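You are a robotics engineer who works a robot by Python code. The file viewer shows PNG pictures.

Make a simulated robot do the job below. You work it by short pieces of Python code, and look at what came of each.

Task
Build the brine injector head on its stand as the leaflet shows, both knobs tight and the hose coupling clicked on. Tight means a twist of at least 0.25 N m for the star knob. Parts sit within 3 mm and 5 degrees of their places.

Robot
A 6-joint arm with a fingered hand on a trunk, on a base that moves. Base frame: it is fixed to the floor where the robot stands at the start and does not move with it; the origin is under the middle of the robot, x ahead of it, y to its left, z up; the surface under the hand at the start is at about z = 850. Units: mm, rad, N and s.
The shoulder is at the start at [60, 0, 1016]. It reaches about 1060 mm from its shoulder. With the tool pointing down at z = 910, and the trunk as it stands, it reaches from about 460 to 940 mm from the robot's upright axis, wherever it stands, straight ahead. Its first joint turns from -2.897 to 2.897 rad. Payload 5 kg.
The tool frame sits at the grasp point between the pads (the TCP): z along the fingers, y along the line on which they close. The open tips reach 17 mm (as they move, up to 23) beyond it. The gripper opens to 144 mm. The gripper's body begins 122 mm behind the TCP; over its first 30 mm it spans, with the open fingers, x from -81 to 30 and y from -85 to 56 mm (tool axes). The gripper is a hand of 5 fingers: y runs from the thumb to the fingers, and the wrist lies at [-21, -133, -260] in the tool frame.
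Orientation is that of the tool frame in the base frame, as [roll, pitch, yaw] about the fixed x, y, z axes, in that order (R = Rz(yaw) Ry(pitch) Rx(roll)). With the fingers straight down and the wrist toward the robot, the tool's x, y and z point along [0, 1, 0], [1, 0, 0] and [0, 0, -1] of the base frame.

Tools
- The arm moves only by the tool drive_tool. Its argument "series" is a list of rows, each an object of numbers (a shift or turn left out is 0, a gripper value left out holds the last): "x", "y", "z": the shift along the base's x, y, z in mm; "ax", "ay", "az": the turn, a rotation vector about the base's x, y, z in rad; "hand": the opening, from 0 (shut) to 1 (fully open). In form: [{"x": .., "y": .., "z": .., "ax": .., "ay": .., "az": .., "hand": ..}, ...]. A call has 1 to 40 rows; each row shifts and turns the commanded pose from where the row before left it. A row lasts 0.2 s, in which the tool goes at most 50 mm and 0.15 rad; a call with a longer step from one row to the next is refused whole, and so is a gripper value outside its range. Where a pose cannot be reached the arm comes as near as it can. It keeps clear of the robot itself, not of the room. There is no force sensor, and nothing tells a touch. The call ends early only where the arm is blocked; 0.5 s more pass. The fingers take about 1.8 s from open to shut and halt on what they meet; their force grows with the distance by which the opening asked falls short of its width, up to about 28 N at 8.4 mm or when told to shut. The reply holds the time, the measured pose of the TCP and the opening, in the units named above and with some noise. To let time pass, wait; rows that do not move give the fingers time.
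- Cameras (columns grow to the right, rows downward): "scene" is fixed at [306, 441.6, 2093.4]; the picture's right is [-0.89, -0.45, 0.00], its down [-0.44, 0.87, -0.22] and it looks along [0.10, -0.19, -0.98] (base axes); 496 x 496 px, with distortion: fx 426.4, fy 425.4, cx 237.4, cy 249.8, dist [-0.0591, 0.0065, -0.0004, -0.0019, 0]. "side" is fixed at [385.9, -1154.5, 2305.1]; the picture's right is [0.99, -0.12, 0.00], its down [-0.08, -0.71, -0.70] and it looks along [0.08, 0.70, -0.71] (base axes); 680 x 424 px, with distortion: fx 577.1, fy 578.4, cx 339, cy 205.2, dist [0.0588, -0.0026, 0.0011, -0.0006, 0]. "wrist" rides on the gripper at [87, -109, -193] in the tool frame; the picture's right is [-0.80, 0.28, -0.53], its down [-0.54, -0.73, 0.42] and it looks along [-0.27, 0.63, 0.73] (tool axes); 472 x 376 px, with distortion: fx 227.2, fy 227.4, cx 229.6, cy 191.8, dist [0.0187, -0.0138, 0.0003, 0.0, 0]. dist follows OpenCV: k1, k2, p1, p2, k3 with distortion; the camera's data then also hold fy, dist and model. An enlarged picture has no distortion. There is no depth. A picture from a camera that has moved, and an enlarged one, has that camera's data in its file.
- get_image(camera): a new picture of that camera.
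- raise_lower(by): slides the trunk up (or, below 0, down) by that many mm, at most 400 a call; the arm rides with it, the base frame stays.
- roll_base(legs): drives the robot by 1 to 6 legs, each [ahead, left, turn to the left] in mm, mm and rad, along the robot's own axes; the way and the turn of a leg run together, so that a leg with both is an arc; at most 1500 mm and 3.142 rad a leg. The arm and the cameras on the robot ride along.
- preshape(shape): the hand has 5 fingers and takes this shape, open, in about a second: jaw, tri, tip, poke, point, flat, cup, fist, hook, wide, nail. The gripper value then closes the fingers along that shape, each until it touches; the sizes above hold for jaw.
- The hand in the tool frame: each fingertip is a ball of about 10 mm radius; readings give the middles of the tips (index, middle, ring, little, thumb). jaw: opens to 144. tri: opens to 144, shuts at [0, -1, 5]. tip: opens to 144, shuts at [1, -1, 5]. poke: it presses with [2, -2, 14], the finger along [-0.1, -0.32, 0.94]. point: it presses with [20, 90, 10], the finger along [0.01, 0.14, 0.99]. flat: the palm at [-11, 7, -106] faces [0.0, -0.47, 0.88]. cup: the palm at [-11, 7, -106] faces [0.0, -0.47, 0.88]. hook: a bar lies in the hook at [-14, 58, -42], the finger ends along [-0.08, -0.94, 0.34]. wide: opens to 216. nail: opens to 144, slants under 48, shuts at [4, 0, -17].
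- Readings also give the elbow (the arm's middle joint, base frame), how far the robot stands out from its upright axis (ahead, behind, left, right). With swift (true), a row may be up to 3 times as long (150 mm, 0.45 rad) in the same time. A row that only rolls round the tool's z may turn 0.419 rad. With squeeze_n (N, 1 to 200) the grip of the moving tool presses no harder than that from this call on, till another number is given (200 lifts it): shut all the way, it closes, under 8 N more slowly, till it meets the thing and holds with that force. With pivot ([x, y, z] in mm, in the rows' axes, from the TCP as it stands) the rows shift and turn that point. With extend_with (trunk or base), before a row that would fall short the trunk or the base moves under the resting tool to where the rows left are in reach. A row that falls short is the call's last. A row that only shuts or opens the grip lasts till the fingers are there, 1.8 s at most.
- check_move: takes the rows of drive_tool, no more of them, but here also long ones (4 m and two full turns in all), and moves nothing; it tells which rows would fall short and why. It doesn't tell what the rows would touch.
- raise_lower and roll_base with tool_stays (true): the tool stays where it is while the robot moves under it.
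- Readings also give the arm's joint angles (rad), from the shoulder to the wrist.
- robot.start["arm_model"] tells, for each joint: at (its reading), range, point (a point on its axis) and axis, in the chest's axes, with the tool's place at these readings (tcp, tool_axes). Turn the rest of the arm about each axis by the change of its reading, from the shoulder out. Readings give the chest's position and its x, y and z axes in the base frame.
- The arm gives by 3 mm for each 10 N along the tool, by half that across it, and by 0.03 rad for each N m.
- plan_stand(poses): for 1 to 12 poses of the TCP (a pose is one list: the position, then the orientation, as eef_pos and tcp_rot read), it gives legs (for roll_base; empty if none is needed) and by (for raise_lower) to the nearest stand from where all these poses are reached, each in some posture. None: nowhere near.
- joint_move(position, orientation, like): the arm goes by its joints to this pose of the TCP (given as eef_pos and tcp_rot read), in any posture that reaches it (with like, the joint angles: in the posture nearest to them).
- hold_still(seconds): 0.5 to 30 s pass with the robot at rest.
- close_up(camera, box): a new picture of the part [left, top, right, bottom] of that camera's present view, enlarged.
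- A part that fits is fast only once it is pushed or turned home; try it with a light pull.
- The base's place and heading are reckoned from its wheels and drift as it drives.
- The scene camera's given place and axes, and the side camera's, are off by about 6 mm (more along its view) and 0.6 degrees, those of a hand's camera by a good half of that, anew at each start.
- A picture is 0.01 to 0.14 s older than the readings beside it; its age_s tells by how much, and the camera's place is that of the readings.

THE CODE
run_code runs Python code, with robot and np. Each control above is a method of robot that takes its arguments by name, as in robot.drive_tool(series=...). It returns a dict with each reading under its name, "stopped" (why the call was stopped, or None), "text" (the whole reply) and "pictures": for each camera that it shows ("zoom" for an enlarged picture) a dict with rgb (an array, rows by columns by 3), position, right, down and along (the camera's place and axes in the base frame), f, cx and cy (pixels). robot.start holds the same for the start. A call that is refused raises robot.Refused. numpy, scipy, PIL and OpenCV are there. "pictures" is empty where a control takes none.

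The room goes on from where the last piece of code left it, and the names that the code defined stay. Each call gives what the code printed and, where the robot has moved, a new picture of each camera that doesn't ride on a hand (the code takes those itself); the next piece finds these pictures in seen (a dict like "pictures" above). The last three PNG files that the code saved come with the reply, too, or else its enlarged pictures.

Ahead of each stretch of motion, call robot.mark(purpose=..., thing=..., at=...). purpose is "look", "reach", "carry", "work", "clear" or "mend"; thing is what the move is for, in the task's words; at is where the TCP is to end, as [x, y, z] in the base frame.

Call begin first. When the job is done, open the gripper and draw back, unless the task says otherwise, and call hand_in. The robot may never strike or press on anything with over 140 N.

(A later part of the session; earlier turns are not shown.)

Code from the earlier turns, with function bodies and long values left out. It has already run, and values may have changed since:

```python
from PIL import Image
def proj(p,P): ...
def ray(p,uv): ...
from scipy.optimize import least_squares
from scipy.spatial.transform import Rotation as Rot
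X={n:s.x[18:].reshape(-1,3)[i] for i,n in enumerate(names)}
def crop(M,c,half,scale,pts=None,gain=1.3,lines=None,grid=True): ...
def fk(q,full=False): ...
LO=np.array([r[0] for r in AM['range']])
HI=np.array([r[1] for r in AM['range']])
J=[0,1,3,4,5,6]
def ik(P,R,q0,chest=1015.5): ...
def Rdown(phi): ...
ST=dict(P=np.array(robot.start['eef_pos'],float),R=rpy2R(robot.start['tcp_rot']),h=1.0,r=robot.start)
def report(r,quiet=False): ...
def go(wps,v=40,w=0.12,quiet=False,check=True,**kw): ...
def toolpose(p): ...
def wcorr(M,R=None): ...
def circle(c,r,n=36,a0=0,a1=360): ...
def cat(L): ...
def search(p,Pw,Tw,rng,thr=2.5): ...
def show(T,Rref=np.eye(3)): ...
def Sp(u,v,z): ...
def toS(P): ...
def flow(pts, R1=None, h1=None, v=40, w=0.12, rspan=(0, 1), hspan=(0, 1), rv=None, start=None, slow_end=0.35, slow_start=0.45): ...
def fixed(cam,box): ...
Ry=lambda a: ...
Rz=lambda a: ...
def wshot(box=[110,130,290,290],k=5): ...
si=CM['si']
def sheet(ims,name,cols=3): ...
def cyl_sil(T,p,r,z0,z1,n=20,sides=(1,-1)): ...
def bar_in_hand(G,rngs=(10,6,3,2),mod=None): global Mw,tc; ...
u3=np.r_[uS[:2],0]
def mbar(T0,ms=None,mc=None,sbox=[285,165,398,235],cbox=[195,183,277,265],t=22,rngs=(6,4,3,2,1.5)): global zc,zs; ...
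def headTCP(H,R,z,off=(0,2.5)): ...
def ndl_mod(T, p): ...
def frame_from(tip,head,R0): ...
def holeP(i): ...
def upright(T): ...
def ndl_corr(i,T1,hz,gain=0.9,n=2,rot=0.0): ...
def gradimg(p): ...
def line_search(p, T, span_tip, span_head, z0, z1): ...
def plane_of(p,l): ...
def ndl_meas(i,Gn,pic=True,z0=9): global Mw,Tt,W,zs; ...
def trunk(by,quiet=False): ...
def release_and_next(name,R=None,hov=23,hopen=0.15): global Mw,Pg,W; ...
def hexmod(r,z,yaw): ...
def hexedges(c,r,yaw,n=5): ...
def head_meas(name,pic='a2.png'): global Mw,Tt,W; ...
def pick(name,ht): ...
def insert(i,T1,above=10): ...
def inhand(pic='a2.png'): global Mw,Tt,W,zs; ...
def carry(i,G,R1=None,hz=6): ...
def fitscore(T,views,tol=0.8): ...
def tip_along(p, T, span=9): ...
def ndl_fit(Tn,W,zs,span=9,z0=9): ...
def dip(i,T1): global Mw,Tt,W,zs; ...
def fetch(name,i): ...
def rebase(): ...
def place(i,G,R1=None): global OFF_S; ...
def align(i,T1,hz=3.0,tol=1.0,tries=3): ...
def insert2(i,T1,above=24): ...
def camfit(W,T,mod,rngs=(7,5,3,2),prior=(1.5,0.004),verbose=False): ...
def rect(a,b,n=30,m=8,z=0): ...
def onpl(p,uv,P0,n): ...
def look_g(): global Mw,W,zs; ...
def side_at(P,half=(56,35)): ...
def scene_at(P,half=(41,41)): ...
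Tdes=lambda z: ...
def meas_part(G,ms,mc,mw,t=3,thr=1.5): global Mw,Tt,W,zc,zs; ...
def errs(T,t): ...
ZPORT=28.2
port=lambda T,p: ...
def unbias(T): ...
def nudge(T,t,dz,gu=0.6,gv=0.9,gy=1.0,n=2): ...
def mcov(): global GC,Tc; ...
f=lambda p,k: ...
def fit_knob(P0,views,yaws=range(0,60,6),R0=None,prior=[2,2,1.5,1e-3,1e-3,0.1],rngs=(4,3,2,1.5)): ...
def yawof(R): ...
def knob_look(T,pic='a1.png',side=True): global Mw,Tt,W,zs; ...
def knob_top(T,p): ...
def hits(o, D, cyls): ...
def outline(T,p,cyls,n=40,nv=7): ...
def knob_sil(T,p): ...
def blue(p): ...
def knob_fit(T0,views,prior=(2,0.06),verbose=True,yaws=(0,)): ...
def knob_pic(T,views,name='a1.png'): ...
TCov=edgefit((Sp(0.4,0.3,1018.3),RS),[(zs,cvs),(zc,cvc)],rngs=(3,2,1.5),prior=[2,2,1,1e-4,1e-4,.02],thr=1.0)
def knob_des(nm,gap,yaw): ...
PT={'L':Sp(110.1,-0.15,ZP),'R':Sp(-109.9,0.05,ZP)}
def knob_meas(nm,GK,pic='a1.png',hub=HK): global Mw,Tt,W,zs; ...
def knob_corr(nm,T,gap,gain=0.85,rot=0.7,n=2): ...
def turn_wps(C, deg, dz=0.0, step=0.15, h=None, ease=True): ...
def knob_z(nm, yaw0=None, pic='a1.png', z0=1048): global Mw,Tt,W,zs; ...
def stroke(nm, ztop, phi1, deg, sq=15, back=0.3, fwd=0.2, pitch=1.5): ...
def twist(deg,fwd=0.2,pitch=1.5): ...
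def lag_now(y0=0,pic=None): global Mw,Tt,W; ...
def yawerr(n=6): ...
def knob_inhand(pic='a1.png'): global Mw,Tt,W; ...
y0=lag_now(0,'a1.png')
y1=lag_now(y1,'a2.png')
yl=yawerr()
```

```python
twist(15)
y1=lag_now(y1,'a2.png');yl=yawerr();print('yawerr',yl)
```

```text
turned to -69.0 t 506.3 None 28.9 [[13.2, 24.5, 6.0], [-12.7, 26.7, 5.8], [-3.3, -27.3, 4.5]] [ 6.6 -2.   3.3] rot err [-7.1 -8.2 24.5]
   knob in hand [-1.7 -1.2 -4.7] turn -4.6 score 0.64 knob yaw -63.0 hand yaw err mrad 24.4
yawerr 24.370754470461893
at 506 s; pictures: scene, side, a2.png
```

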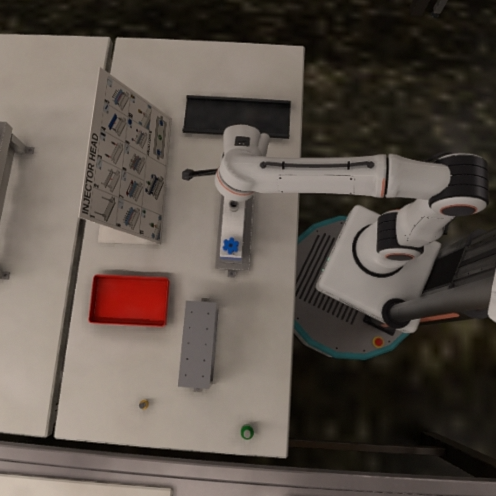

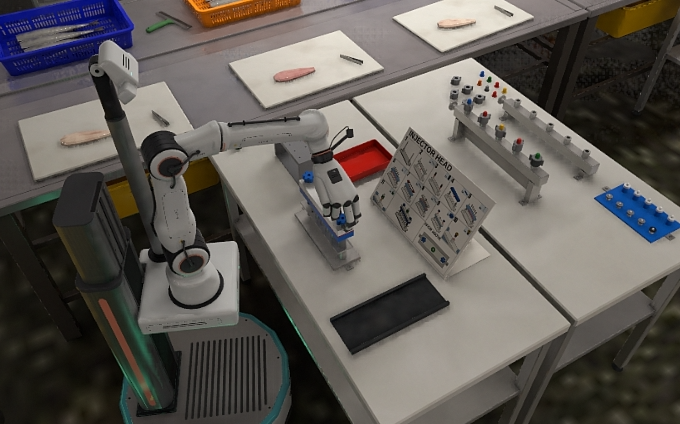

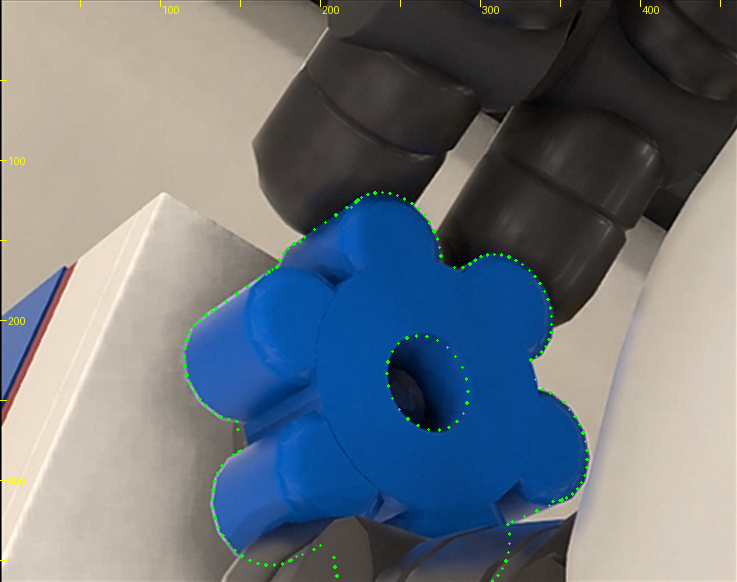

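```python
robot.mark(purpose='clear',thing='right knob',at=(ST['P']+[0,0,50]).tolist())
go([dict(h=0.40,n=1)],quiet=False)
yf=yawerr();print('free',yf,'torque est',(yl-yf)/30)
y2=lag_now(y1,'a2.png')
```

```text
check: every row is in reach
fingertips at the last pose, as now bent (base frame): [[550.0, 17.0, 1033.0], [527.0, 5.0, 1033.0], [494.0, 28.0, 1132.0], [478.0, 24.0, 1139.0], [517.0, 59.0, 1035.0]]
t 508.8 stopped None P [ 528.6   34.4 1039.1] err [ 1.   -1.26  3.3 ] rot err mrad [-3.85  2.8   0.49] w 59.0
  tips [[12.1, 38.0, 3.9], [-12.0, 39.3, 5.9], [-35.3, -9.3, -79.0], [-52.5, -12.4, -88.5], [-0.6, -40.7, 4.5]] q [-0.361, -0.054, 0.0, 1.854, -1.161, 1.66, 1.206] chest [0.4, -0.1, 999.6]
free 0.08930557353180374 torque est 0.8093816298976697
   knob in hand [ 2.1  1.7 -4.8] turn -6.8 score 0.75 knob yaw -62.2 hand yaw err mrad 0.1
at 509 s; pictures: scene, side, a2.png
```

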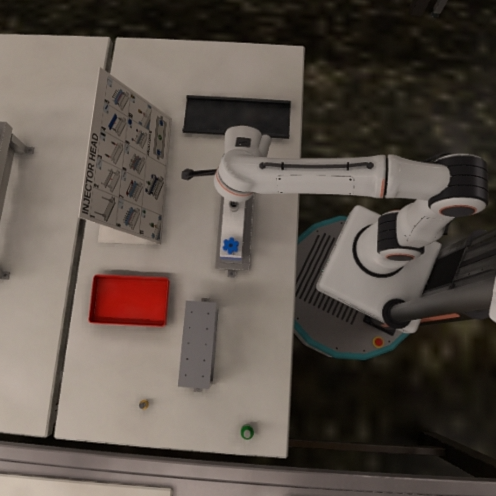

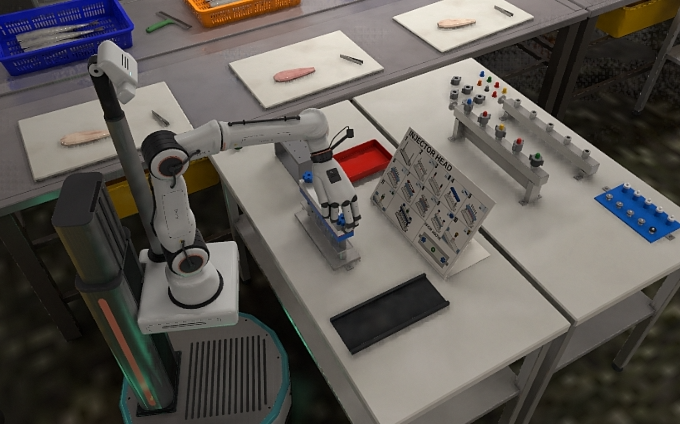

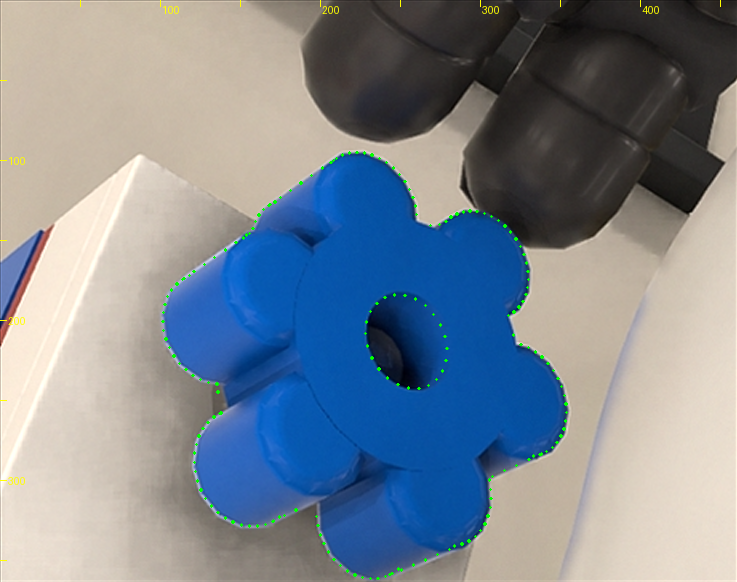

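```python
import inspect
a=side_at(X['str']-[0,0,16],(14,14));b=scene_at(X['str']-[0,0,16],(14,14))
c=side_at(X['cpl']-[0,0,25],(18,18));d=scene_at(X['cpl']-[0,0,25],(18,18))
ims=[]
for p,P in ((a,X['str']-[0,0,16]),(b,X['str']-[0,0,16]),(c,X['cpl']-[0,0,25]),(d,X['cpl']-[0,0,25])):
    ims.append(crop(p,proj(p,P)[0],70,3.2,gain=1.3))
sheet(ims,'a1.png')
```

```text
at 509 s; pictures: a1.png
```

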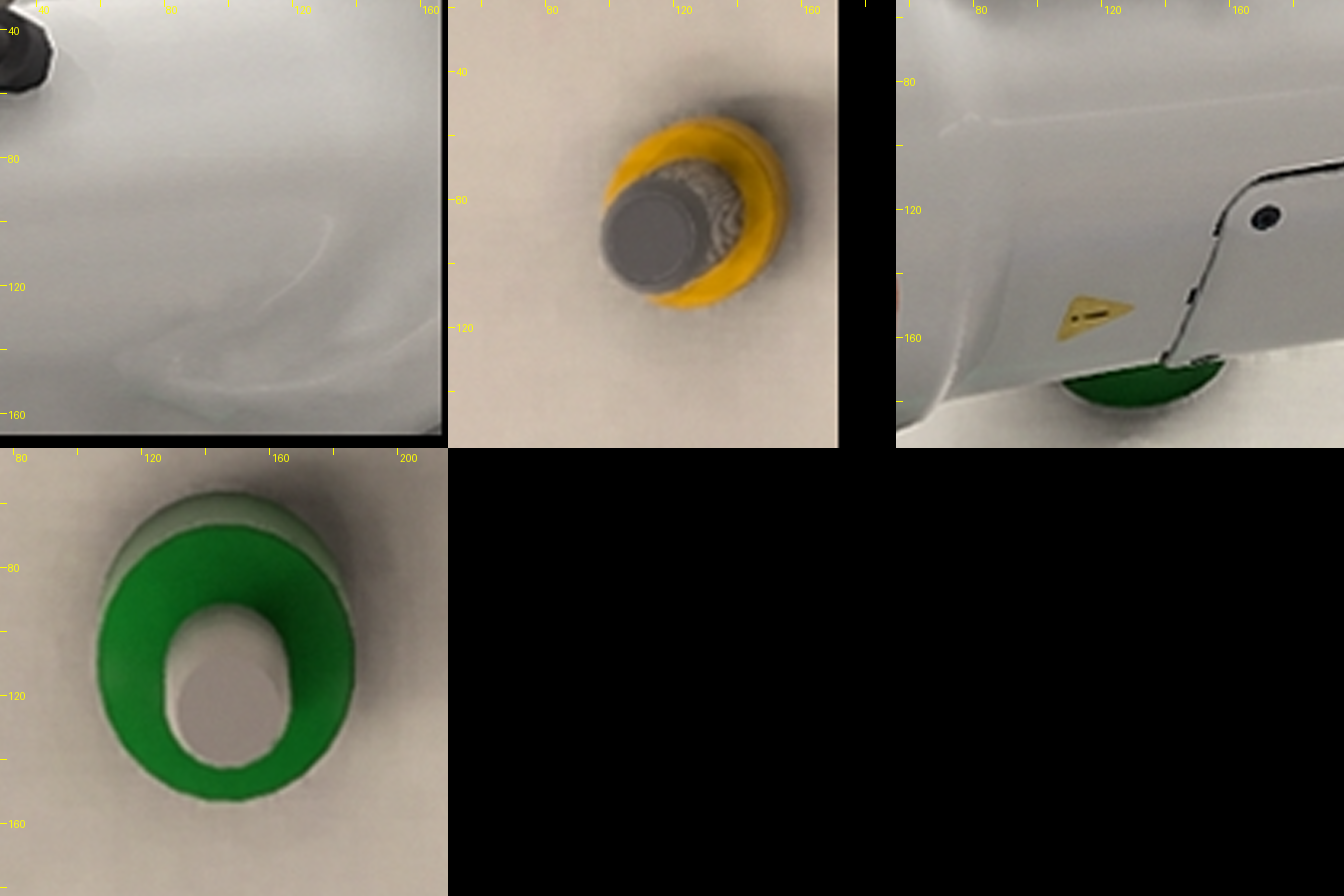

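```python
import os,glob
for k,v in list(globals().items()):
    if isinstance(v,dict) and 'rgb' in v and 'position' in v:
        print(k,np.asarray(v['rgb']).shape,np.round(v['position']),round(v['f']))
print([ (f,os.path.getsize(f)//1000) for f in sorted(glob.glob('*.png'))])
print(os.getcwd())
print({k:np.round(v,1) for k,v in X.items()})
```

```text
z (423, 680, 3) [  386. -1154.  2305.] 3477
p (224, 219, 3) [ 305.  446. 2094.] 2558
sideL (423, 680, 3) [  386. -1154.  2305.] 1486
sceneL (496, 496, 3) [ 306.  442. 2093.] 1090
a (167, 167, 3) [  386. -1151.  2306.] 3463
b (174, 172, 3) [ 305.  446. 2094.] 2558
Msc (2422, 1406, 3) [ 306.  442. 2093.] 2558
Msi (1693, 1671, 3) [  386. -1154.  2305.] 3463
Mw0 (1349, 1896, 3) [ 225.  425. 1370.] 1136
c (215, 214, 3) [  386. -1151.  2306.] 3463
d (224, 219, 3) [ 305.  446. 2094.] 2558
si (1693, 1671, 3) [  386. -1151.  2306.] 3463
w0 (1349, 1896, 3) [ 224.  424. 1369.] 1136
Mw1 (1350, 1605, 3) [ 137.  467. 1181.] 909
Msc1 (783, 342, 3) [ 306.  442. 2093.] 2558
M (1350, 1605, 3) [ 137.  467. 1181.] 909
Msi1 (418, 676, 3) [  386. -1154.  2305.] 3463
si1 (418, 676, 3) [  386. -1151.  2305.] 3463
tc (796, 896, 3) [  84. -114. -192.] 1136
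Mw (364, 461, 3) [ 570.  169. 1230.] 1363
pw (796, 896, 3) [ 392.  183. 1268.] 1136
zs (263, 299, 3) [  386. -1151.  2306.] 3463
zc (633, 391, 3) [ 305.  446. 2094.] 2558
z2 (496, 496, 3) [ 306.  442. 2093.] 1910
W (364, 461, 3) [ 566.  172. 1230.] 1363
zr (328, 359, 3) [  386. -1151.  2306.] 3463
W2 (795, 796, 3) [ 496.  230. 1077.] 909
Wb (597, 539, 3) [ 353.  180. 1252.] 1363
zs2 (215, 299, 3) [  386. -1151.  2306.] 3463
zc2 (249, 243, 3) [ 305.  446. 2094.] 2558
[('a.png', 1543), ('a1.png', 536), ('a2.png', 422), ('a3.png', 935), ('b.png', 1588), ('b1.png', 982), ('c.png', 1395), ('w.png', 683)]
/workdir/runs/start0
{'PB0': array([341. , 377.7, 859.1]), 'PB1': array([205.9, 551.3, 859.1]), 'Pf0': array([325.5, 418.7, 859.1]), 'Pf1': array([304.6, 445.6, 859.1]), 'Pf2': array([283.7, 472.4, 859.1]), 'Pf3': array([262.8, 499.3, 859.1]), 'Pf4': array([242. , 526.1, 859.1]), 'Pn0': array([304.9, 402.8, 859.1]), 'Pn1': array([284. , 429.6, 859.1]), 'Pn2': array([263.2, 456.4, 859.1]), 'Pn3': array([242.3, 483.3, 859.1]), 'Pn4': array([221.4, 510.1, 859.1]), 'G0': array([591.3, 298.5, 856.3]), 'G1': array([677.9,  96.3, 856.3]), 'B0': array([ 476.6, -140.9,  889.3]), 'B1': array([ 561.7, -343.8,  889.3]), 'Bf0': array([ 504.8, -174.5,  889.3]), 'Bf1': array([ 517.9, -205.8,  889.3]), 'Bf2': array([ 531.1, -237.2,  889.3]), 'Bf3': array([ 544.3, -268.6,  889.3]), 'Bf4': array([ 557.4, -300. ,  889.3]), 'Bn0': array([ 480.8, -184.6,  889.3]), 'Bn1': array([ 494. , -215.9,  889.3]), 'Bn2': array([ 507.1, -247.3,  889.3]), 'Bn3': array([ 520.3, -278.7,  889.3]), 'Bn4': array([ 533.4, -310.2,  889.3]), 'W0': array([725.7, -36.1, 890.5]), 'W1': array([ 810.8, -239.1,  890.5]), 'Wp': array([ 768.3, -138.3,  919.6]), 'SA': array([467.9, 622.6, 903.2]), 'SB': array([538.1, 757.1, 903.2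]), 'KA': array([550.3, 653.2, 879.3]), 'KB': array([320. , 686.2, 879.3]), 'Nn0': array([422.2, 410.8, 989.3]), 'Nn1': array([406.7, 448.2, 989.1]), 'Nn2': array([391.4, 485.1, 989.2]), 'Nn3': array([376.1, 521.9, 989.1]), 'Nn4': array([360.2, 558.8, 990.3]), 'Nf0': array([462.8, 428.2, 989.1]), 'Nf1': array([447.4, 465.4, 988.8]), 'Nf2': array([431.9, 502.2, 989.3]), 'Nf3': array([416.5, 539.2, 989.2]), 'Nf4': array([400.9, 576. , 990.5]), 'postR': array([ 528.8,   33.1, 1036.9]), 'boltL': array([427.1, 274.6, 860.1]), 'str': array([477.5, 713.7, 885.8]), 'cpl': array([190. , 645.7, 910.7]), 'postL': array([ 443.9,  235.7, 1036.9])}
at 509 s; pictures: none, as the robot has not moved
```

```python
ims=[]
for P in (X['str']-[0,0,16],X['cpl']-[0,0,28]):
    ims.append(crop(si,proj(si,P)[0],65,5.5,gain=1.2))
sheet(ims,'a1.png')
Lf=fixed('side',[385,190,480,275])
im=Image.fromarray(np.clip(np.asarray(Lf['rgb'],float)*1.3,0,255).astype('uint8'));im=im.resize((im.width*2,im.height*2),Image.BICUBIC);im.save('a2.png')
Lg=fixed('scene',[85,70,175,245])
im=Image.fromarray(np.clip(np.asarray(Lg['rgb'],float)*1.4,0,255).astype('uint8')).rotate(-90,expand=True);im=im.resize((int(im.width*1.7),int(im.height*1.7)),Image.BICUBIC);im.save('a3.png')
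```

```text
at 509 s; pictures: a1.png, a2.png, a3.png
```

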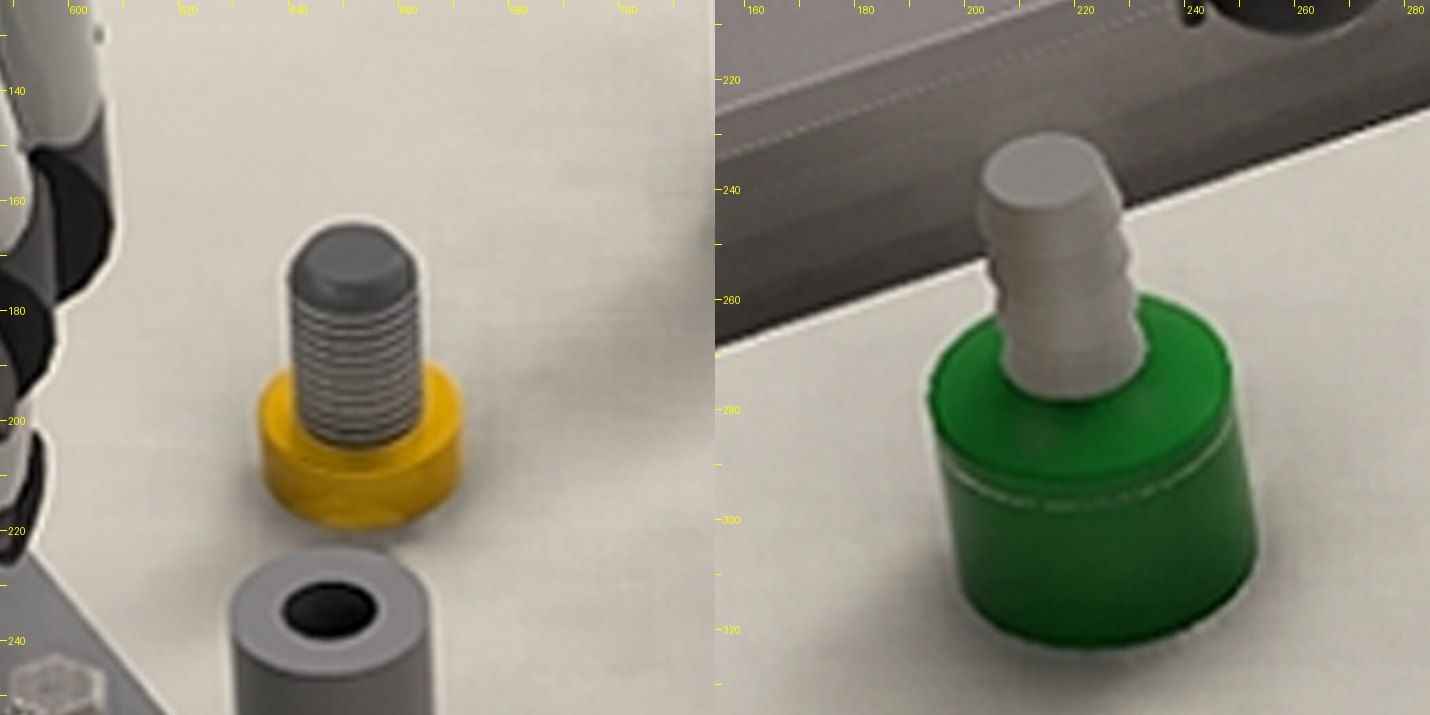

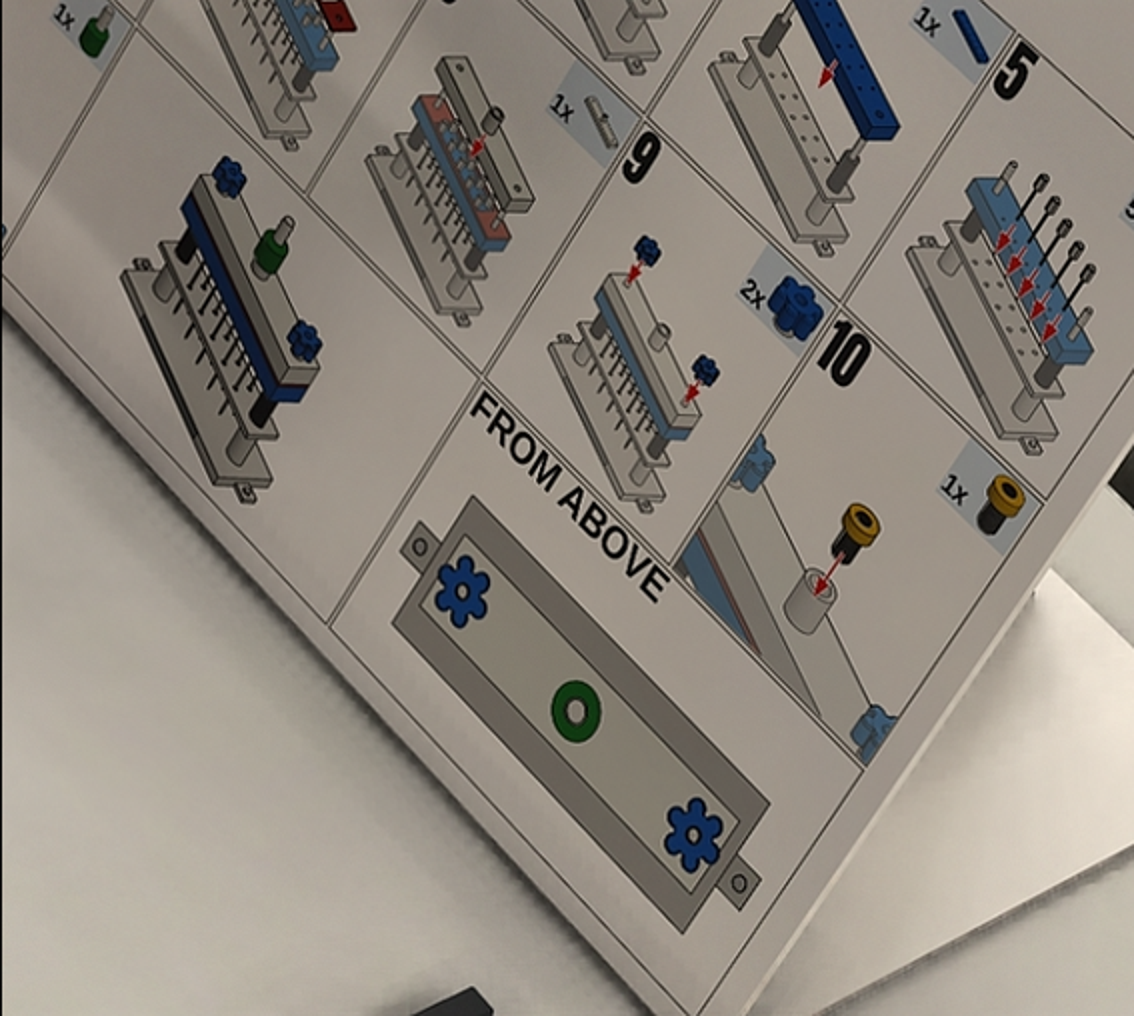

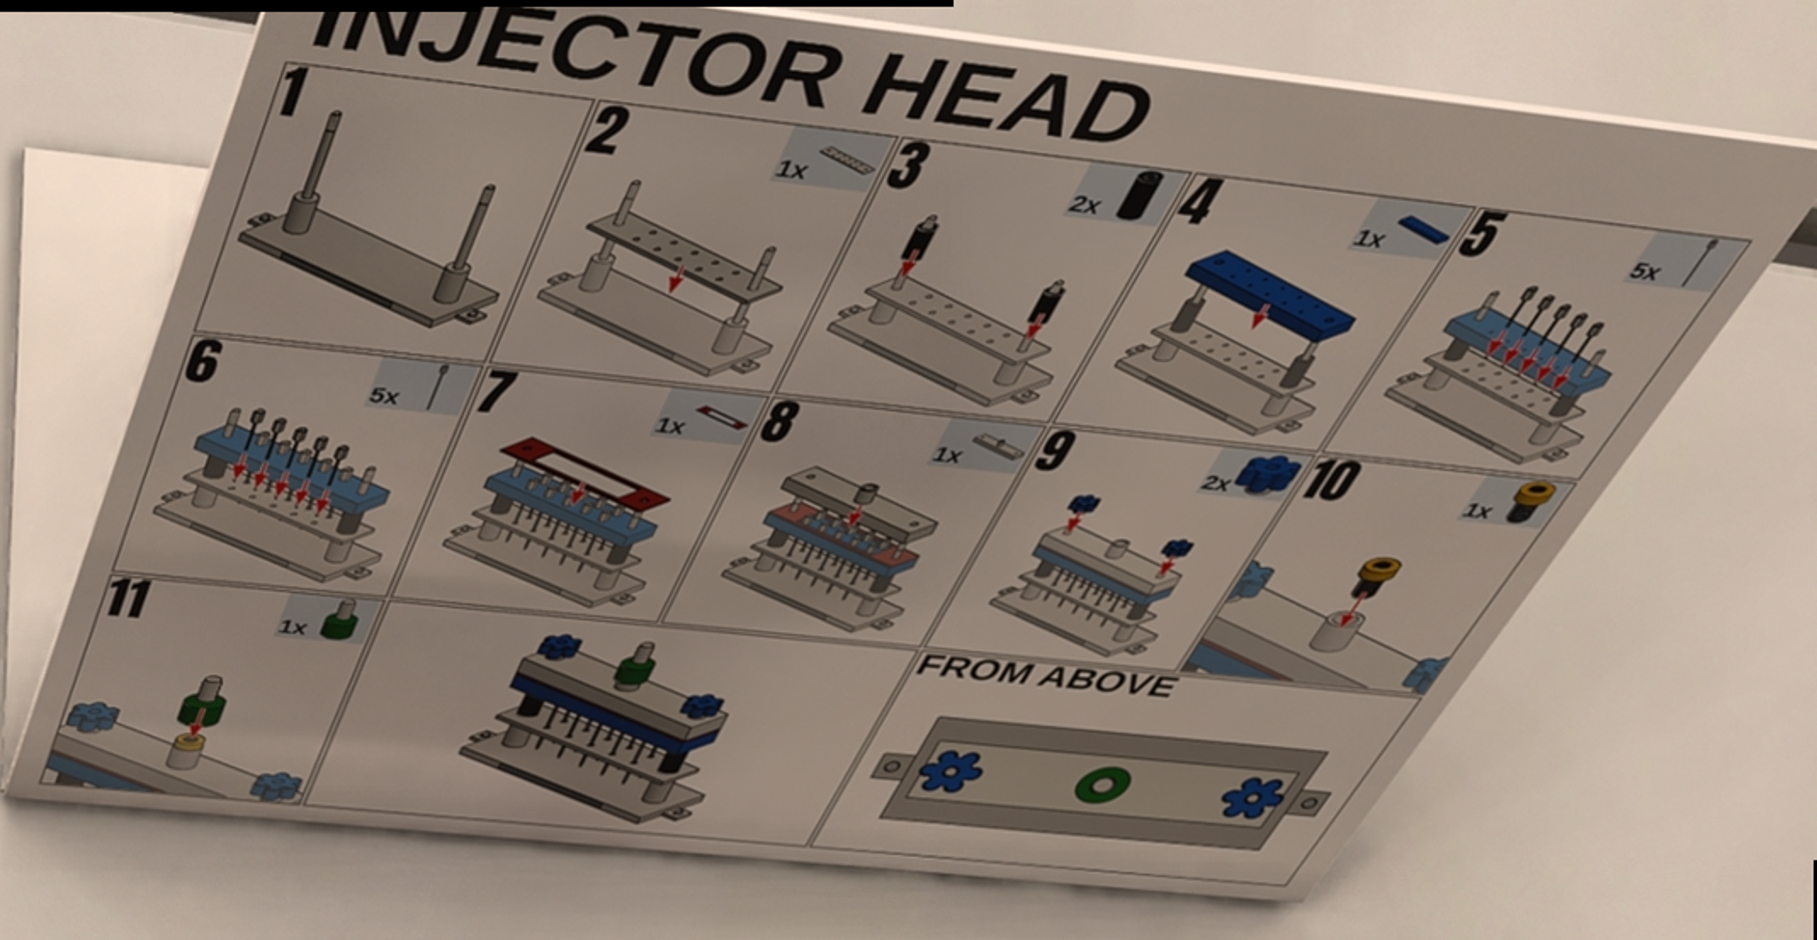

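```python
import types
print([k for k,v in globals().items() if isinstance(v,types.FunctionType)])
print(LO,HI)
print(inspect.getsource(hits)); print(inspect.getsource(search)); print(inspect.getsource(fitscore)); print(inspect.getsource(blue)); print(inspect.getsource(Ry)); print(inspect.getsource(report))
q=np.array(ST['r']['joint angles']);print(q,ST['r']['chest position'],ST['r']['elbow'])
P,R,pts=fk(q,True);print(P+[0,1,999.6],(pts+[0,1,999.6]).round(0))
print((R.T@(pts-P).T).T.round(0))
```

```text
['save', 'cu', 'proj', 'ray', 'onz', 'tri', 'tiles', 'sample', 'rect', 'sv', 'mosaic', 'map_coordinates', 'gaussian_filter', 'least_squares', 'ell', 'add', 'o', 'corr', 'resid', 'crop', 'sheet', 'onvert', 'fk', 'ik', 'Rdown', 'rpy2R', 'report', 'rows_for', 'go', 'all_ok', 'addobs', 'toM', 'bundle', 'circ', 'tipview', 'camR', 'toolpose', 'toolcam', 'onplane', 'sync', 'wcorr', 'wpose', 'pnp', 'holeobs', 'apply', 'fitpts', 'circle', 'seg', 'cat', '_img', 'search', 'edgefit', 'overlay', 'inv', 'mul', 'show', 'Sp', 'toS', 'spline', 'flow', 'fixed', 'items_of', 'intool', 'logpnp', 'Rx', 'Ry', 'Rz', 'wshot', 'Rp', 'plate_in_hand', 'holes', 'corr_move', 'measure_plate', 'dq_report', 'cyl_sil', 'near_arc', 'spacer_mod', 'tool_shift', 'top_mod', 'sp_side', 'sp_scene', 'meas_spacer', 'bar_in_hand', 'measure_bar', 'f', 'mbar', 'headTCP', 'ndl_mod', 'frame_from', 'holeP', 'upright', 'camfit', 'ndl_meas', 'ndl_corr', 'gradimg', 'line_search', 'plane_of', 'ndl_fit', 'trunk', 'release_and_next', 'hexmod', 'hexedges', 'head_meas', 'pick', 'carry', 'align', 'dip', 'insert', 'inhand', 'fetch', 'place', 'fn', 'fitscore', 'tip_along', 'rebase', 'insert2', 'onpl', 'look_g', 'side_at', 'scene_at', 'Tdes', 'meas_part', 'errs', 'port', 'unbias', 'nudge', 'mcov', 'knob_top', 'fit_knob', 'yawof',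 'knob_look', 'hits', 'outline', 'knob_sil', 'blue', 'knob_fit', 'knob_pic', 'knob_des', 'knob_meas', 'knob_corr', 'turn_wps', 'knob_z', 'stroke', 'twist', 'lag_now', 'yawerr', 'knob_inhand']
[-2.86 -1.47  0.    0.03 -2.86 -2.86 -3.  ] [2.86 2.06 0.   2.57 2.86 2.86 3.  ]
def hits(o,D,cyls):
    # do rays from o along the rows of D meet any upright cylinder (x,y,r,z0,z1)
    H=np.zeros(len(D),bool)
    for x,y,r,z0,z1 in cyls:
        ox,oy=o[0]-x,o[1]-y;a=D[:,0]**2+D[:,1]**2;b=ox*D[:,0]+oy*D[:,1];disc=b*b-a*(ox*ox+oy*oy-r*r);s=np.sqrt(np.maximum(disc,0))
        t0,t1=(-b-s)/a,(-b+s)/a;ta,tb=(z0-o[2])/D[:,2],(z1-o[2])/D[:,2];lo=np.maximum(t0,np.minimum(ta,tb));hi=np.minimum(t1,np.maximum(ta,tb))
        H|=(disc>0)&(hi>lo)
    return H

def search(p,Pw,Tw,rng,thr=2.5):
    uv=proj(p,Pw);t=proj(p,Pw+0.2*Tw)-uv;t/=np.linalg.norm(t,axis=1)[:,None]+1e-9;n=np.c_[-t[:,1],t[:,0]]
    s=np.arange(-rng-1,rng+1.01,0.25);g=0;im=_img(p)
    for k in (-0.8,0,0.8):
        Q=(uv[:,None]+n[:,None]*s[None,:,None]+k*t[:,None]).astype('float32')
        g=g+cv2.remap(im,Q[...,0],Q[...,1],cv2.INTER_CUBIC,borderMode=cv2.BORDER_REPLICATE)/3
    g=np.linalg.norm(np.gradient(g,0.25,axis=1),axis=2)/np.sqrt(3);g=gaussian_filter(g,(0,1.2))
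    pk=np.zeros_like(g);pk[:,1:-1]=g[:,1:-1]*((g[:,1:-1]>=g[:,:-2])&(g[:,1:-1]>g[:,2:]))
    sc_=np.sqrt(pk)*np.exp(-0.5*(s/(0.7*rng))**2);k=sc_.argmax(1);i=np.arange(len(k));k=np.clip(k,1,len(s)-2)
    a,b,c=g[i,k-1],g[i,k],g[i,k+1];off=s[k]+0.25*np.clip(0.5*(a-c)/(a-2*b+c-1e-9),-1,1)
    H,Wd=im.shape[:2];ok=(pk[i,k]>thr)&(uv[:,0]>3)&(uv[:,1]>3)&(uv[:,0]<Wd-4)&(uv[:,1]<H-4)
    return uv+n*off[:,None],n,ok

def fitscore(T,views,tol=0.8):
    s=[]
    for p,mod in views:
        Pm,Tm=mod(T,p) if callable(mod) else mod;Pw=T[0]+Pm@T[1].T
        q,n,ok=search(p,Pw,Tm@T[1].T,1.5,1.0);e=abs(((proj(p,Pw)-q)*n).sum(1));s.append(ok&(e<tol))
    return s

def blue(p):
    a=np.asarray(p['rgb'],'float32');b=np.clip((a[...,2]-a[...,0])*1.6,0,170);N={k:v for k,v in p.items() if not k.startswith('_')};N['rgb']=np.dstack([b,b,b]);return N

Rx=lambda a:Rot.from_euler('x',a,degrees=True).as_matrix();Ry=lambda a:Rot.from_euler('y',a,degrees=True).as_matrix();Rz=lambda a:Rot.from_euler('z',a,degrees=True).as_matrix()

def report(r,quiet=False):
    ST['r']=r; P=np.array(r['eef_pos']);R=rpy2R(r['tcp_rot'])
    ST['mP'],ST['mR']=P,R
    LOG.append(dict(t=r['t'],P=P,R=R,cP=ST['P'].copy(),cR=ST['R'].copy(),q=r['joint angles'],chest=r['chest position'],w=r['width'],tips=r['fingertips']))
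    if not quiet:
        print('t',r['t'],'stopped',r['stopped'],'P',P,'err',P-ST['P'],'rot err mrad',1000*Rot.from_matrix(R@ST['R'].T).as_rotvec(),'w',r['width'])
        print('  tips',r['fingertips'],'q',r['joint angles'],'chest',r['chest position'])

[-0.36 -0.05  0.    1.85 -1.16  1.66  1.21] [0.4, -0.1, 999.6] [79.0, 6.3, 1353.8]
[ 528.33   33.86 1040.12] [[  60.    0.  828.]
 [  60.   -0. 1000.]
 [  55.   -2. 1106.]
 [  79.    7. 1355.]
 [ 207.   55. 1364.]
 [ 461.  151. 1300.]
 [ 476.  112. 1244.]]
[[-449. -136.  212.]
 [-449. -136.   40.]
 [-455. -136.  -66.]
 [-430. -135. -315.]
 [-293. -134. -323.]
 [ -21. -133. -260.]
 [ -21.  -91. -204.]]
at 509 s; pictures: none, as the robot has not moved
```

```python
def parfit(x0,build,views,sig,rngs=(3,2,1.5,1.2),thr=2.0):
    # build(x)->(T,cyls,extra circles); fits sizes and place to the edges
    x=np.array(x0,float)
    for rng in rngs:
        D=[]
        for p in views:
            def model(x,p=p,mask=None):
                T,mod=build(x,p);return T[0]+mod[0]@T[1].T,mod[1]@T[1].T,mod[2]
            Pw,Tw,vis=model(x);q,n,ok=search(p,Pw,Tw,rng,thr);D.append((p,model,q,n,ok&vis))
        f=lambda x:np.r_[np.concatenate([(((proj(p,m(x)[0])-q)*n).sum(1)/0.4)[ok] for p,m,q,n,ok in D]),(x-x0)/np.array(sig)]
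        s=least_squares(f,x,loss='cauchy');x=s.x
    return x,np.sqrt(np.diag(np.linalg.inv(s.jac.T@s.jac)))
def lathe(T,p,cyls,n=40,nv=7):
    # all rims and sides of coaxial cylinders (r,z0,z1) with a flag for those that can be seen
    o=T[1].T@(p['position']-T[0]);L=[];C=[(0,0,r-0.15,z0+0.1,z1-0.1) for r,z0,z1 in cyls]
    for r,z0,z1 in cyls:
        L+=[circle((0,0,z0),r,n),circle((0,0,z1),r,n),cyl_sil(T,p,r,z0+0.5,z1-0.5,nv)]
    Pm,Tm=cat(L);D=o-Pm;D/=np.linalg.norm(D,axis=1)[:,None];vis=np.ones(len(Pm),bool)
    for t in np.r_[np.arange(0.6,6,0.4),np.arange(6,70,1.0)]:
        Q=Pm+t*D;rr=np.hypot(Q[:,0],Q[:,1])
        for _,_,r,z0,z1 in C: vis&=~((rr<r)&(Q[:,2]>z0)&(Q[:,2]<z1))
    return Pm,Tm,vis
ZT=853.5
scS=scene_at(X['str']-[0,0,16],(14,14));scC=scene_at(X['cpl']-[0,0,25],(18,18))
def bS(x,p):
    T=(np.array([x[0],x[1],x[2]]),Rz(0)) # origin on the flange face, z toward the tip
    Pm,Tm,vis=lathe(T,p,[(x[3],0,x[4]),(x[5],x[4],x[6])])
    Pt,Tt_=circle((0,0,x[7]),x[8],24)
    return T,(np.vstack([Pm,Pt]),np.vstack([Tm,Tt_]),np.r_[vis,np.ones(len(Pt),bool)])
x,sd=parfit([477.5,713.7,ZT,12,8,7.7,29,32,5.5],bS,[si,scS],[3,3,1,1,1,1,2,2,1]);print(x.round(2),sd.round(2));xs=x
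ims=[]
for p in (si,scS):
    T,(Pm,Tm,vis)=bS(x,p);ims.append(crop(p,proj(p,T[0]+[0,0,15])[0],45,6,pts=proj(p,T[0]+Pm[vis]@T[1].T),gain=1.2))
def bC(x,p):
    T=(np.array([x[0],x[1],x[2]]),Rz(0))
    Pm,Tm,vis=lathe(T,p,[(x[3],0,x[4]),(x[5],x[4],x[6]-5),(x[7],x[6]-5,x[6])])
    return T,(Pm,Tm,vis)
x,sd=parfit([190,645.7,ZT,18,28,8.7,57,7.3],bC,[si,scC],[3,3,1,1,3,1,2,1],rngs=(4,3,2,1.5,1.2));print(x.round(2),sd.round(2));xc=x
for p in (si,scC):
    T,(Pm,Tm,vis)=bC(x,p);ims.append(crop(p,proj(p,T[0]+[0,0,27])[0],60,4.5,pts=proj(p,T[0]+Pm[vis]@T[1].T),gain=1.2))
sheet(ims,'a1.png',cols=2)
```

```text
[477.03 713.11 853.44  12.29   8.84   7.85  29.47  32.66   6.19] [0.03 0.04 0.12 0.03 0.14 0.03 0.15 0.17 0.06]
[190.17 645.5  853.14  17.9   25.76   8.36  57.94   7.01] [0.02 0.04 0.12 0.03 0.18 0.04 0.13 0.04]
at 509 s; pictures: a1.png
```

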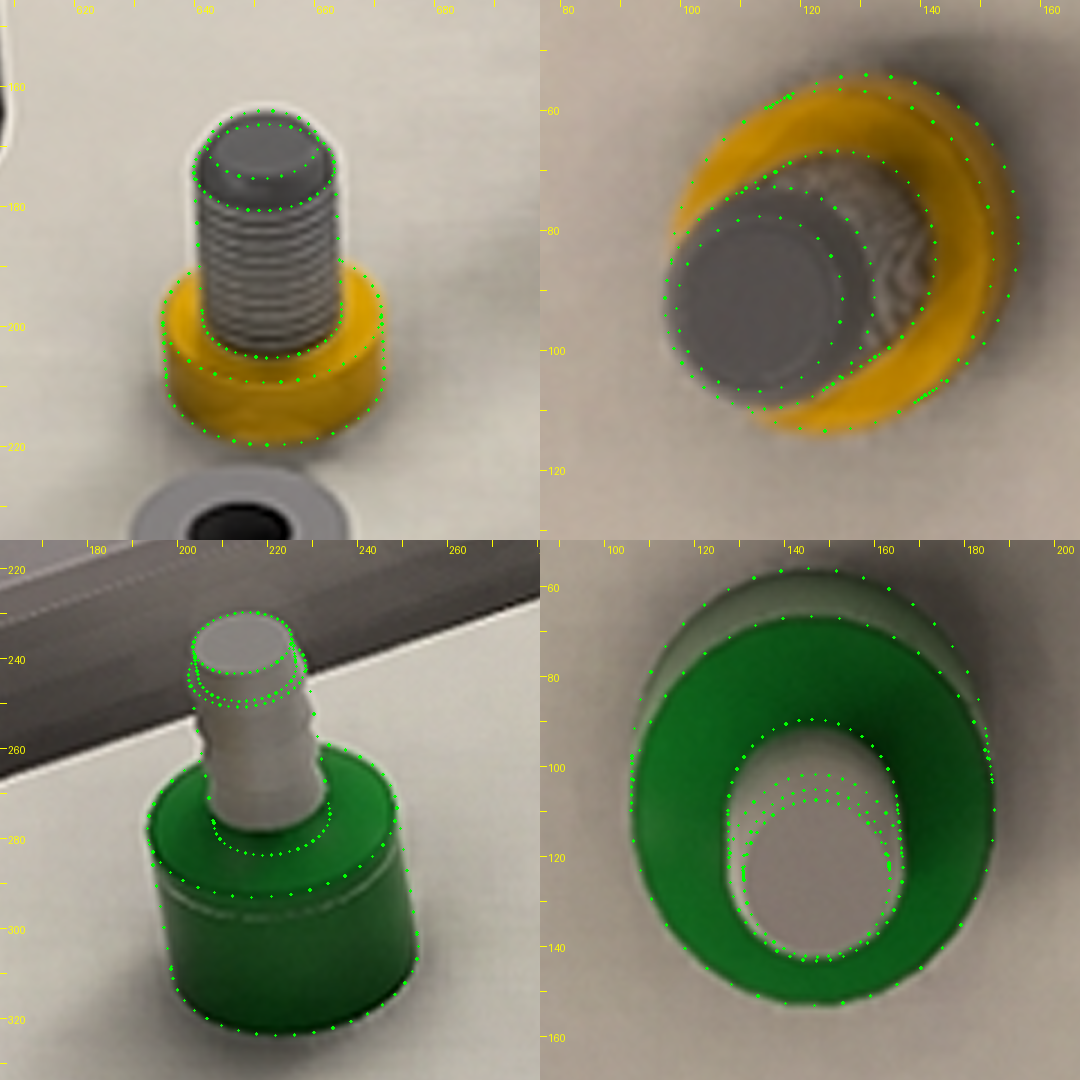

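```python
Rt=lambda phi,p:Rdown(phi)@Ry(-p)
SB=np.array([477.0,713.1,ZT]);PORT=TCov[0]+[0,0,ZPORT];print(PORT,toS(SB))
def track(poses,q0,chest):
    out=[];q=np.array(q0)
    for P,R in poses:
        q,e=ik(P,R,q,chest);out.append((q,e))
    return out
def interp(P0,R0,P1,R1,n):
    rv=Rot.from_matrix(R1@R0.T).as_rotvec()
    return [(P0+(P1-P0)*f,Rot.from_rotvec(rv*f).as_matrix()@R0) for f in np.linspace(0,1,n)[1:]]
qn=np.array(ST['r']['joint angles']);Pn=ST['mP']+[0,0,70]
for chest in (1000,900):
  for phi in (10,30,45,60,80,100):
    path=[(Pn+(SB+[0,0,150]-Pn)*f,Rt(-69+(phi+69)*f,-35*max(0,2*f-1))) for f in np.linspace(0,1,14)]
    path+=[(SB+[0,0,24],Rt(phi,-35))]
    n0=len(path);path+=[(SB+[0,0,24],Rt(phi,p)) for p in range(-25,60,10)]
    o=track(path,qn,chest);Q=np.array([a for a,b in o]);E=np.array([b for a,b in o])
    print(chest,phi,'err',E.max().round(1),'q start',Q[n0-1][J].round(2),'q end',Q[-1][J].round(2),'min|q5|',abs(Q[:,5]).min().round(2),'max step',abs(np.diff(Q,axis=0)).max().round(2))
```

```text
[ 486.61  135.22 1046.75] [537.37 214.97 853.5 ]
1000 10 err 90.7 q start [-1.03  0.64  1.48 -0.81  0.27  1.66] q end [-1.32  1.39  0.21 -1.67  1.88  0.07] min|q5| 0.27 max step 0.47
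1000 30 err 44.2 q start [-0.92  0.7   1.39  0.66  0.33 -0.12] q end [-1.34  1.41  0.21 -1.64  1.72 -0.04] min|q5| 0.33 max step 0.65
1000 45 err 8.6 q start [-0.85  0.8   1.22  0.75  0.64 -0.55] q end [-1.34  1.41  0.21 -1.58  1.61 -0.13] min|q5| 0.61 max step 0.38
1000 60 err 0.0 q start [-0.8   0.96  0.93  0.63  1.   -0.78] q end [-1.32  1.02  0.91 -1.55  1.18  0.22] min|q5| 0.71 max step 0.43
1000 80 err 24.6 q start [-0.78  1.36  0.21  0.38  1.54 -0.96] q end [-1.26  0.78  1.34 -1.69  0.7   0.51] min|q5| 0.53 max step 0.57
1000 100 err 66.3 q start [-0.78  1.36  0.21  0.37  1.66 -1.25] q end [-1.15  0.65  1.56 -2.27  0.3   1.07] min|q5| 0.13 max step 1.17
900 10 err 97.8 q start [-1.03  0.54  1.39 -0.53  0.46  1.26] q end [-1.33  1.28  0.21 -1.73  1.93 -0.05] min|q5| 0.46 max step 0.46
900 30 err 50.7 q start [-0.92  0.6   1.3   0.33  0.52  0.14] q end [-1.34  1.29  0.21 -1.66  1.77 -0.16] min|q5| 0.52 max step 0.42
900 45 err 15.3 q start [-0.85  0.71  1.11  0.51  0.8  -0.35] q end [-1.34  1.28  0.21 -1.58  1.65 -0.26] min|q5| 0.8 max step 0.31
900 60 err 4.4 q start [-0.8   0.9   0.79  0.47  1.16 -0.64] q end [-1.32  0.94  0.8  -1.47  1.27 -0.01] min|q5| 1.0 max step 0.69
900 80 err 42.2 q start [-0.78  1.24  0.21  0.34  1.6  -0.89] q end [-1.26  0.67  1.27 -1.45  0.74  0.19] min|q5| 0.7 max step 0.73
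900 100 err 83.2 q start [-0.78  1.24  0.21  0.36  1.72 -1.18] q end [-1.15  0.53  1.49 -1.45  0.25  0.26] min|q5| 0.25 max step 0.99
at 509 s; pictures: none, as the robot has not moved
```

```python
print(rebase())
P0=ST['P'].copy()
robot.mark(purpose='clear',thing='right knob',at=Sp(-40,10,1150).tolist())
wp=flow([P0+[0,0,30],P0+[0,0,60]+8*u3,Sp(-40,10,1150)],R1=Rdown(-50),h1=1.0,v=35,rspan=(0.45,1),hspan=(0.3,1))
go(wp)
r=robot.preshape(shape='tip');ST['h']=1.0;report(r);print(r['text'])
zs=side_at(ST['mP']+[0,0,60],(70,55));Mw=wshot([110,60,400,330],3)
a=Image.fromarray(np.clip(np.asarray(zs['rgb'],float)*1.4,0,255).astype('uint8'));b=Image.fromarray(np.clip(np.asarray(Mw['rgb'],float)*1.4,0,255).astype('uint8'))
sheet([a,b],'a1.png')
```

```text
[ 2.2  -0.41  4.1 ]
check: every row is in reach
fingertips at the last pose, as now bent (base frame): [[545.0, 78.0, 1146.0], [527.0, 63.0, 1145.0], [478.0, 86.0, 1230.0], [463.0, 77.0, 1239.0], [485.0, 131.0, 1147.0]]
t 510.8 stopped None P [ 512.1  100.5 1150.6] err [ 1.04 -0.88  0.6 ] rot err mrad [-6.09  0.12 -3.12] w 127.7
  tips [[12.8, 71.3, 6.2], [-11.6, 74.4, 5.8], [-35.3, -9.3, -79.0], [-52.5, -12.4, -88.5], [0.3, -74.6, 4.6]] q [-0.499, -0.141, 0.0, 1.67, -1.201, 1.799, 0.824] chest [0.3, 0.0, 999.6]
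t 511.7 stopped None P [ 512.1  100.4 1150.3] err [ 1.04 -0.98  0.3 ] rot err mrad [-6.09  0.13 -5.12] w 133.6
  tips [[-0.4, 77.3, 4.5], [-13.4, -5.2, -64.5], [-35.3, -9.3, -79.0], [-52.5, -12.4, -88.5], [0.1, -82.7, 2.3]] q [-0.497, -0.141, 0.0, 1.67, -1.199, 1.798, 0.826] chest [0.2, 0.0, 999.6]
t: 511.7
eef_pos: [512.1, 100.4, 1150.3]
tcp_rot: [3.137, 0.004, 0.693]
width: 133.6
shape: tip
fingertips: [[-0.4, 77.3, 4.5], [-13.4, -5.2, -64.5], [-35.3, -9.3, -79.0], [-52.5, -12.4, -88.5], [0.1, -82.7, 2.3]]
joint angles: [-0.497, -0.141, 0.0, 1.67, -1.199, 1.798, 0.826]
elbow: [49.8, -5.8, 1357.4]
trunk travel left (down, up): [-407.0, 183.0]
robot x, y, heading: [-1.9, 0.8, -0.003]
stands out: [576.0, 319.0, 319.0, 319.0]
chest position: [0.2, 0.0, 999.6]
chest axes: [[1.0, 0.0, -0.0004], [0.0, 1.0, -0.0007], [0.0004, 0.0007, 1.0]]
at 513 s; pictures: scene, side, a1.png
```

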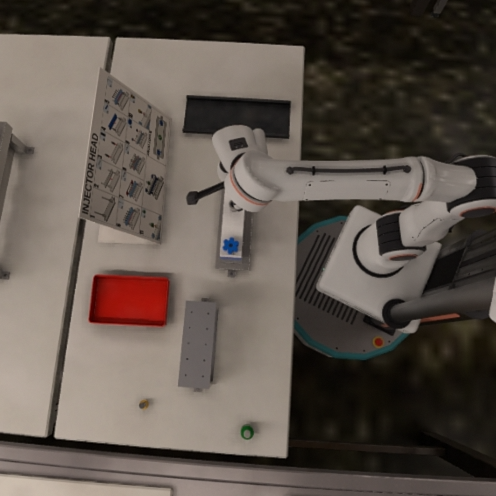

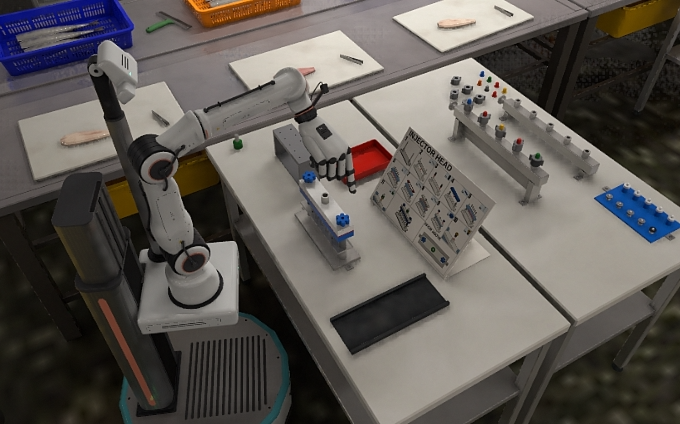

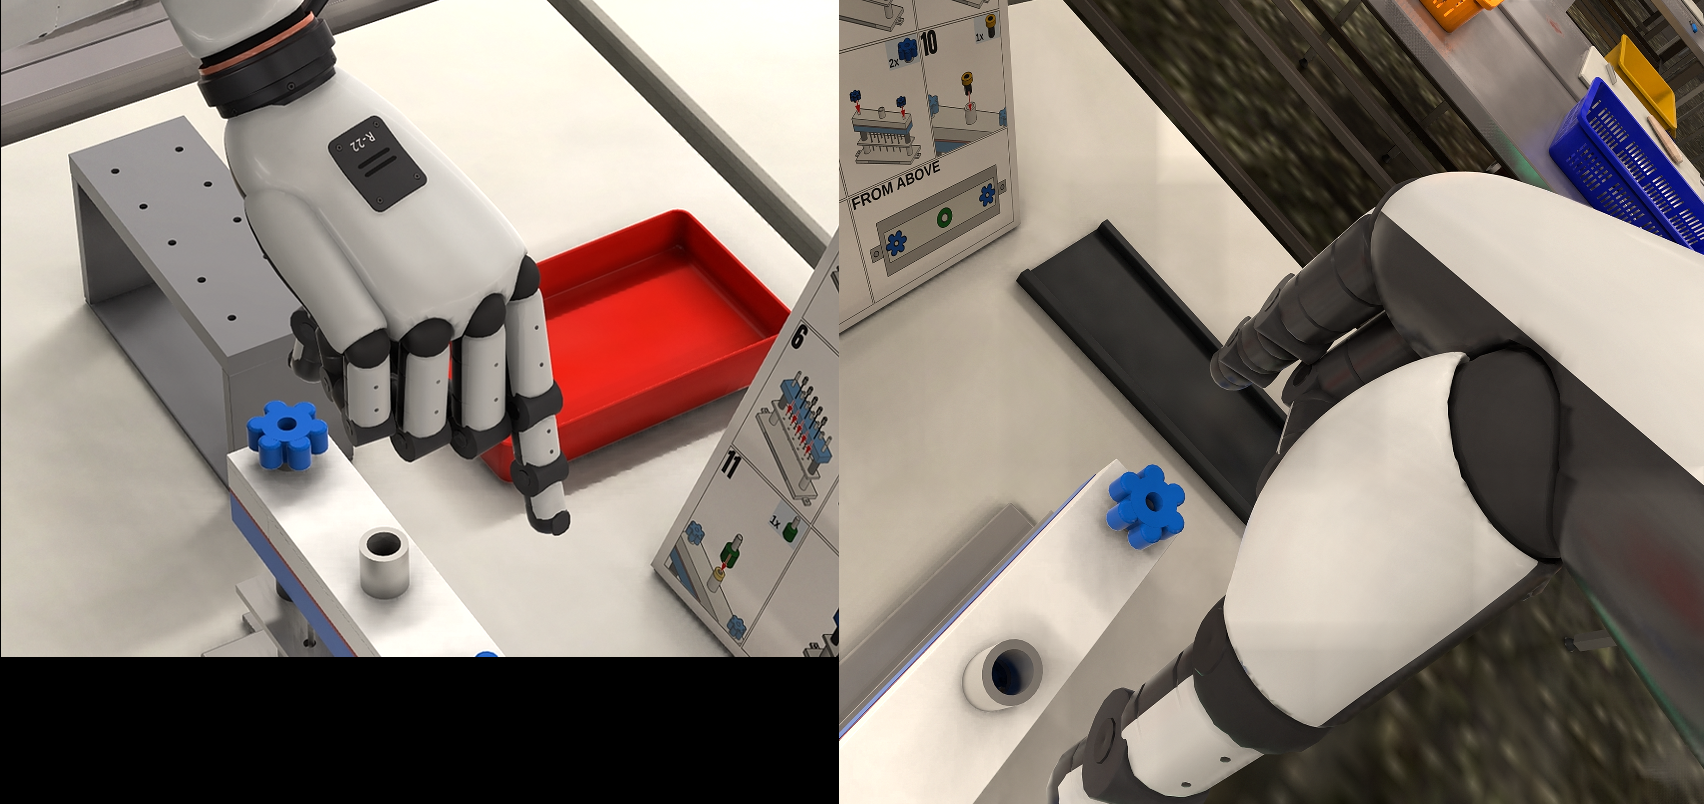

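```python
Tt=toolpose(wcorr(Mw));print(show(Tt))
def tool_on_x(p,uv,x):
    o=Tt[1].T@(p['position']-Tt[0]);d=Tt[1].T@np.ravel(ray(p,uv)[1] if isinstance(ray(p,uv),tuple) else ray(p,uv));t=(x-o[0])/d[0];return o+t*d
for nm,uv,xs_ in (('little PIP outer',(354,443),(-62,-68,-74)),('little PIP mid',(371,432),(-54,-60,-66)),('ring PIP outer',(404,456),(-44,-48,-52)),('ring mid',(422,445),(-35,-39)),('middle mid',(482,440),(-13,-16)),('little MCP',(365,350),(-56,-62,-68)),('index tip',(548,520),(0,))):
    print(nm,[tool_on_x(zs,uv,x).round(0) for x in xs_])
tips=np.array(ST['r']['fingertips']);uv=proj(zs,Tt[0]+tips@Tt[1].T)
crop(zs,(430,400),(190,160),3.5,pts=uv,gain=1.8).save('a1.png')
```

```text
P [ 511.39   99.96 1151.22] rot(deg) [169.05  61.23  -0.52]
little PIP outer [array([-62.,   6., -40.]), array([-68.,  12., -48.]), array([-74.,  18., -56.])]
little PIP mid [array([-54.,   9., -44.]), array([-60.,  15., -52.]), array([-66.,  21., -60.])]
ring PIP outer [array([-44.,  21., -30.]), array([-48.,  25., -35.]), array([-52.,  29., -40.])]
ring mid [array([-35.,  24., -33.]), array([-39.,  28., -38.])]
middle mid [array([-13.,  43., -33.]), array([-16.,  46., -37.])]
little MCP [array([-56.,   9., -97.]), array([ -62.,   15., -104.]), array([ -68.,   21., -111.])]
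index tip [array([ 0., 74.,  8.])]
at 513 s; pictures: a1.png
```

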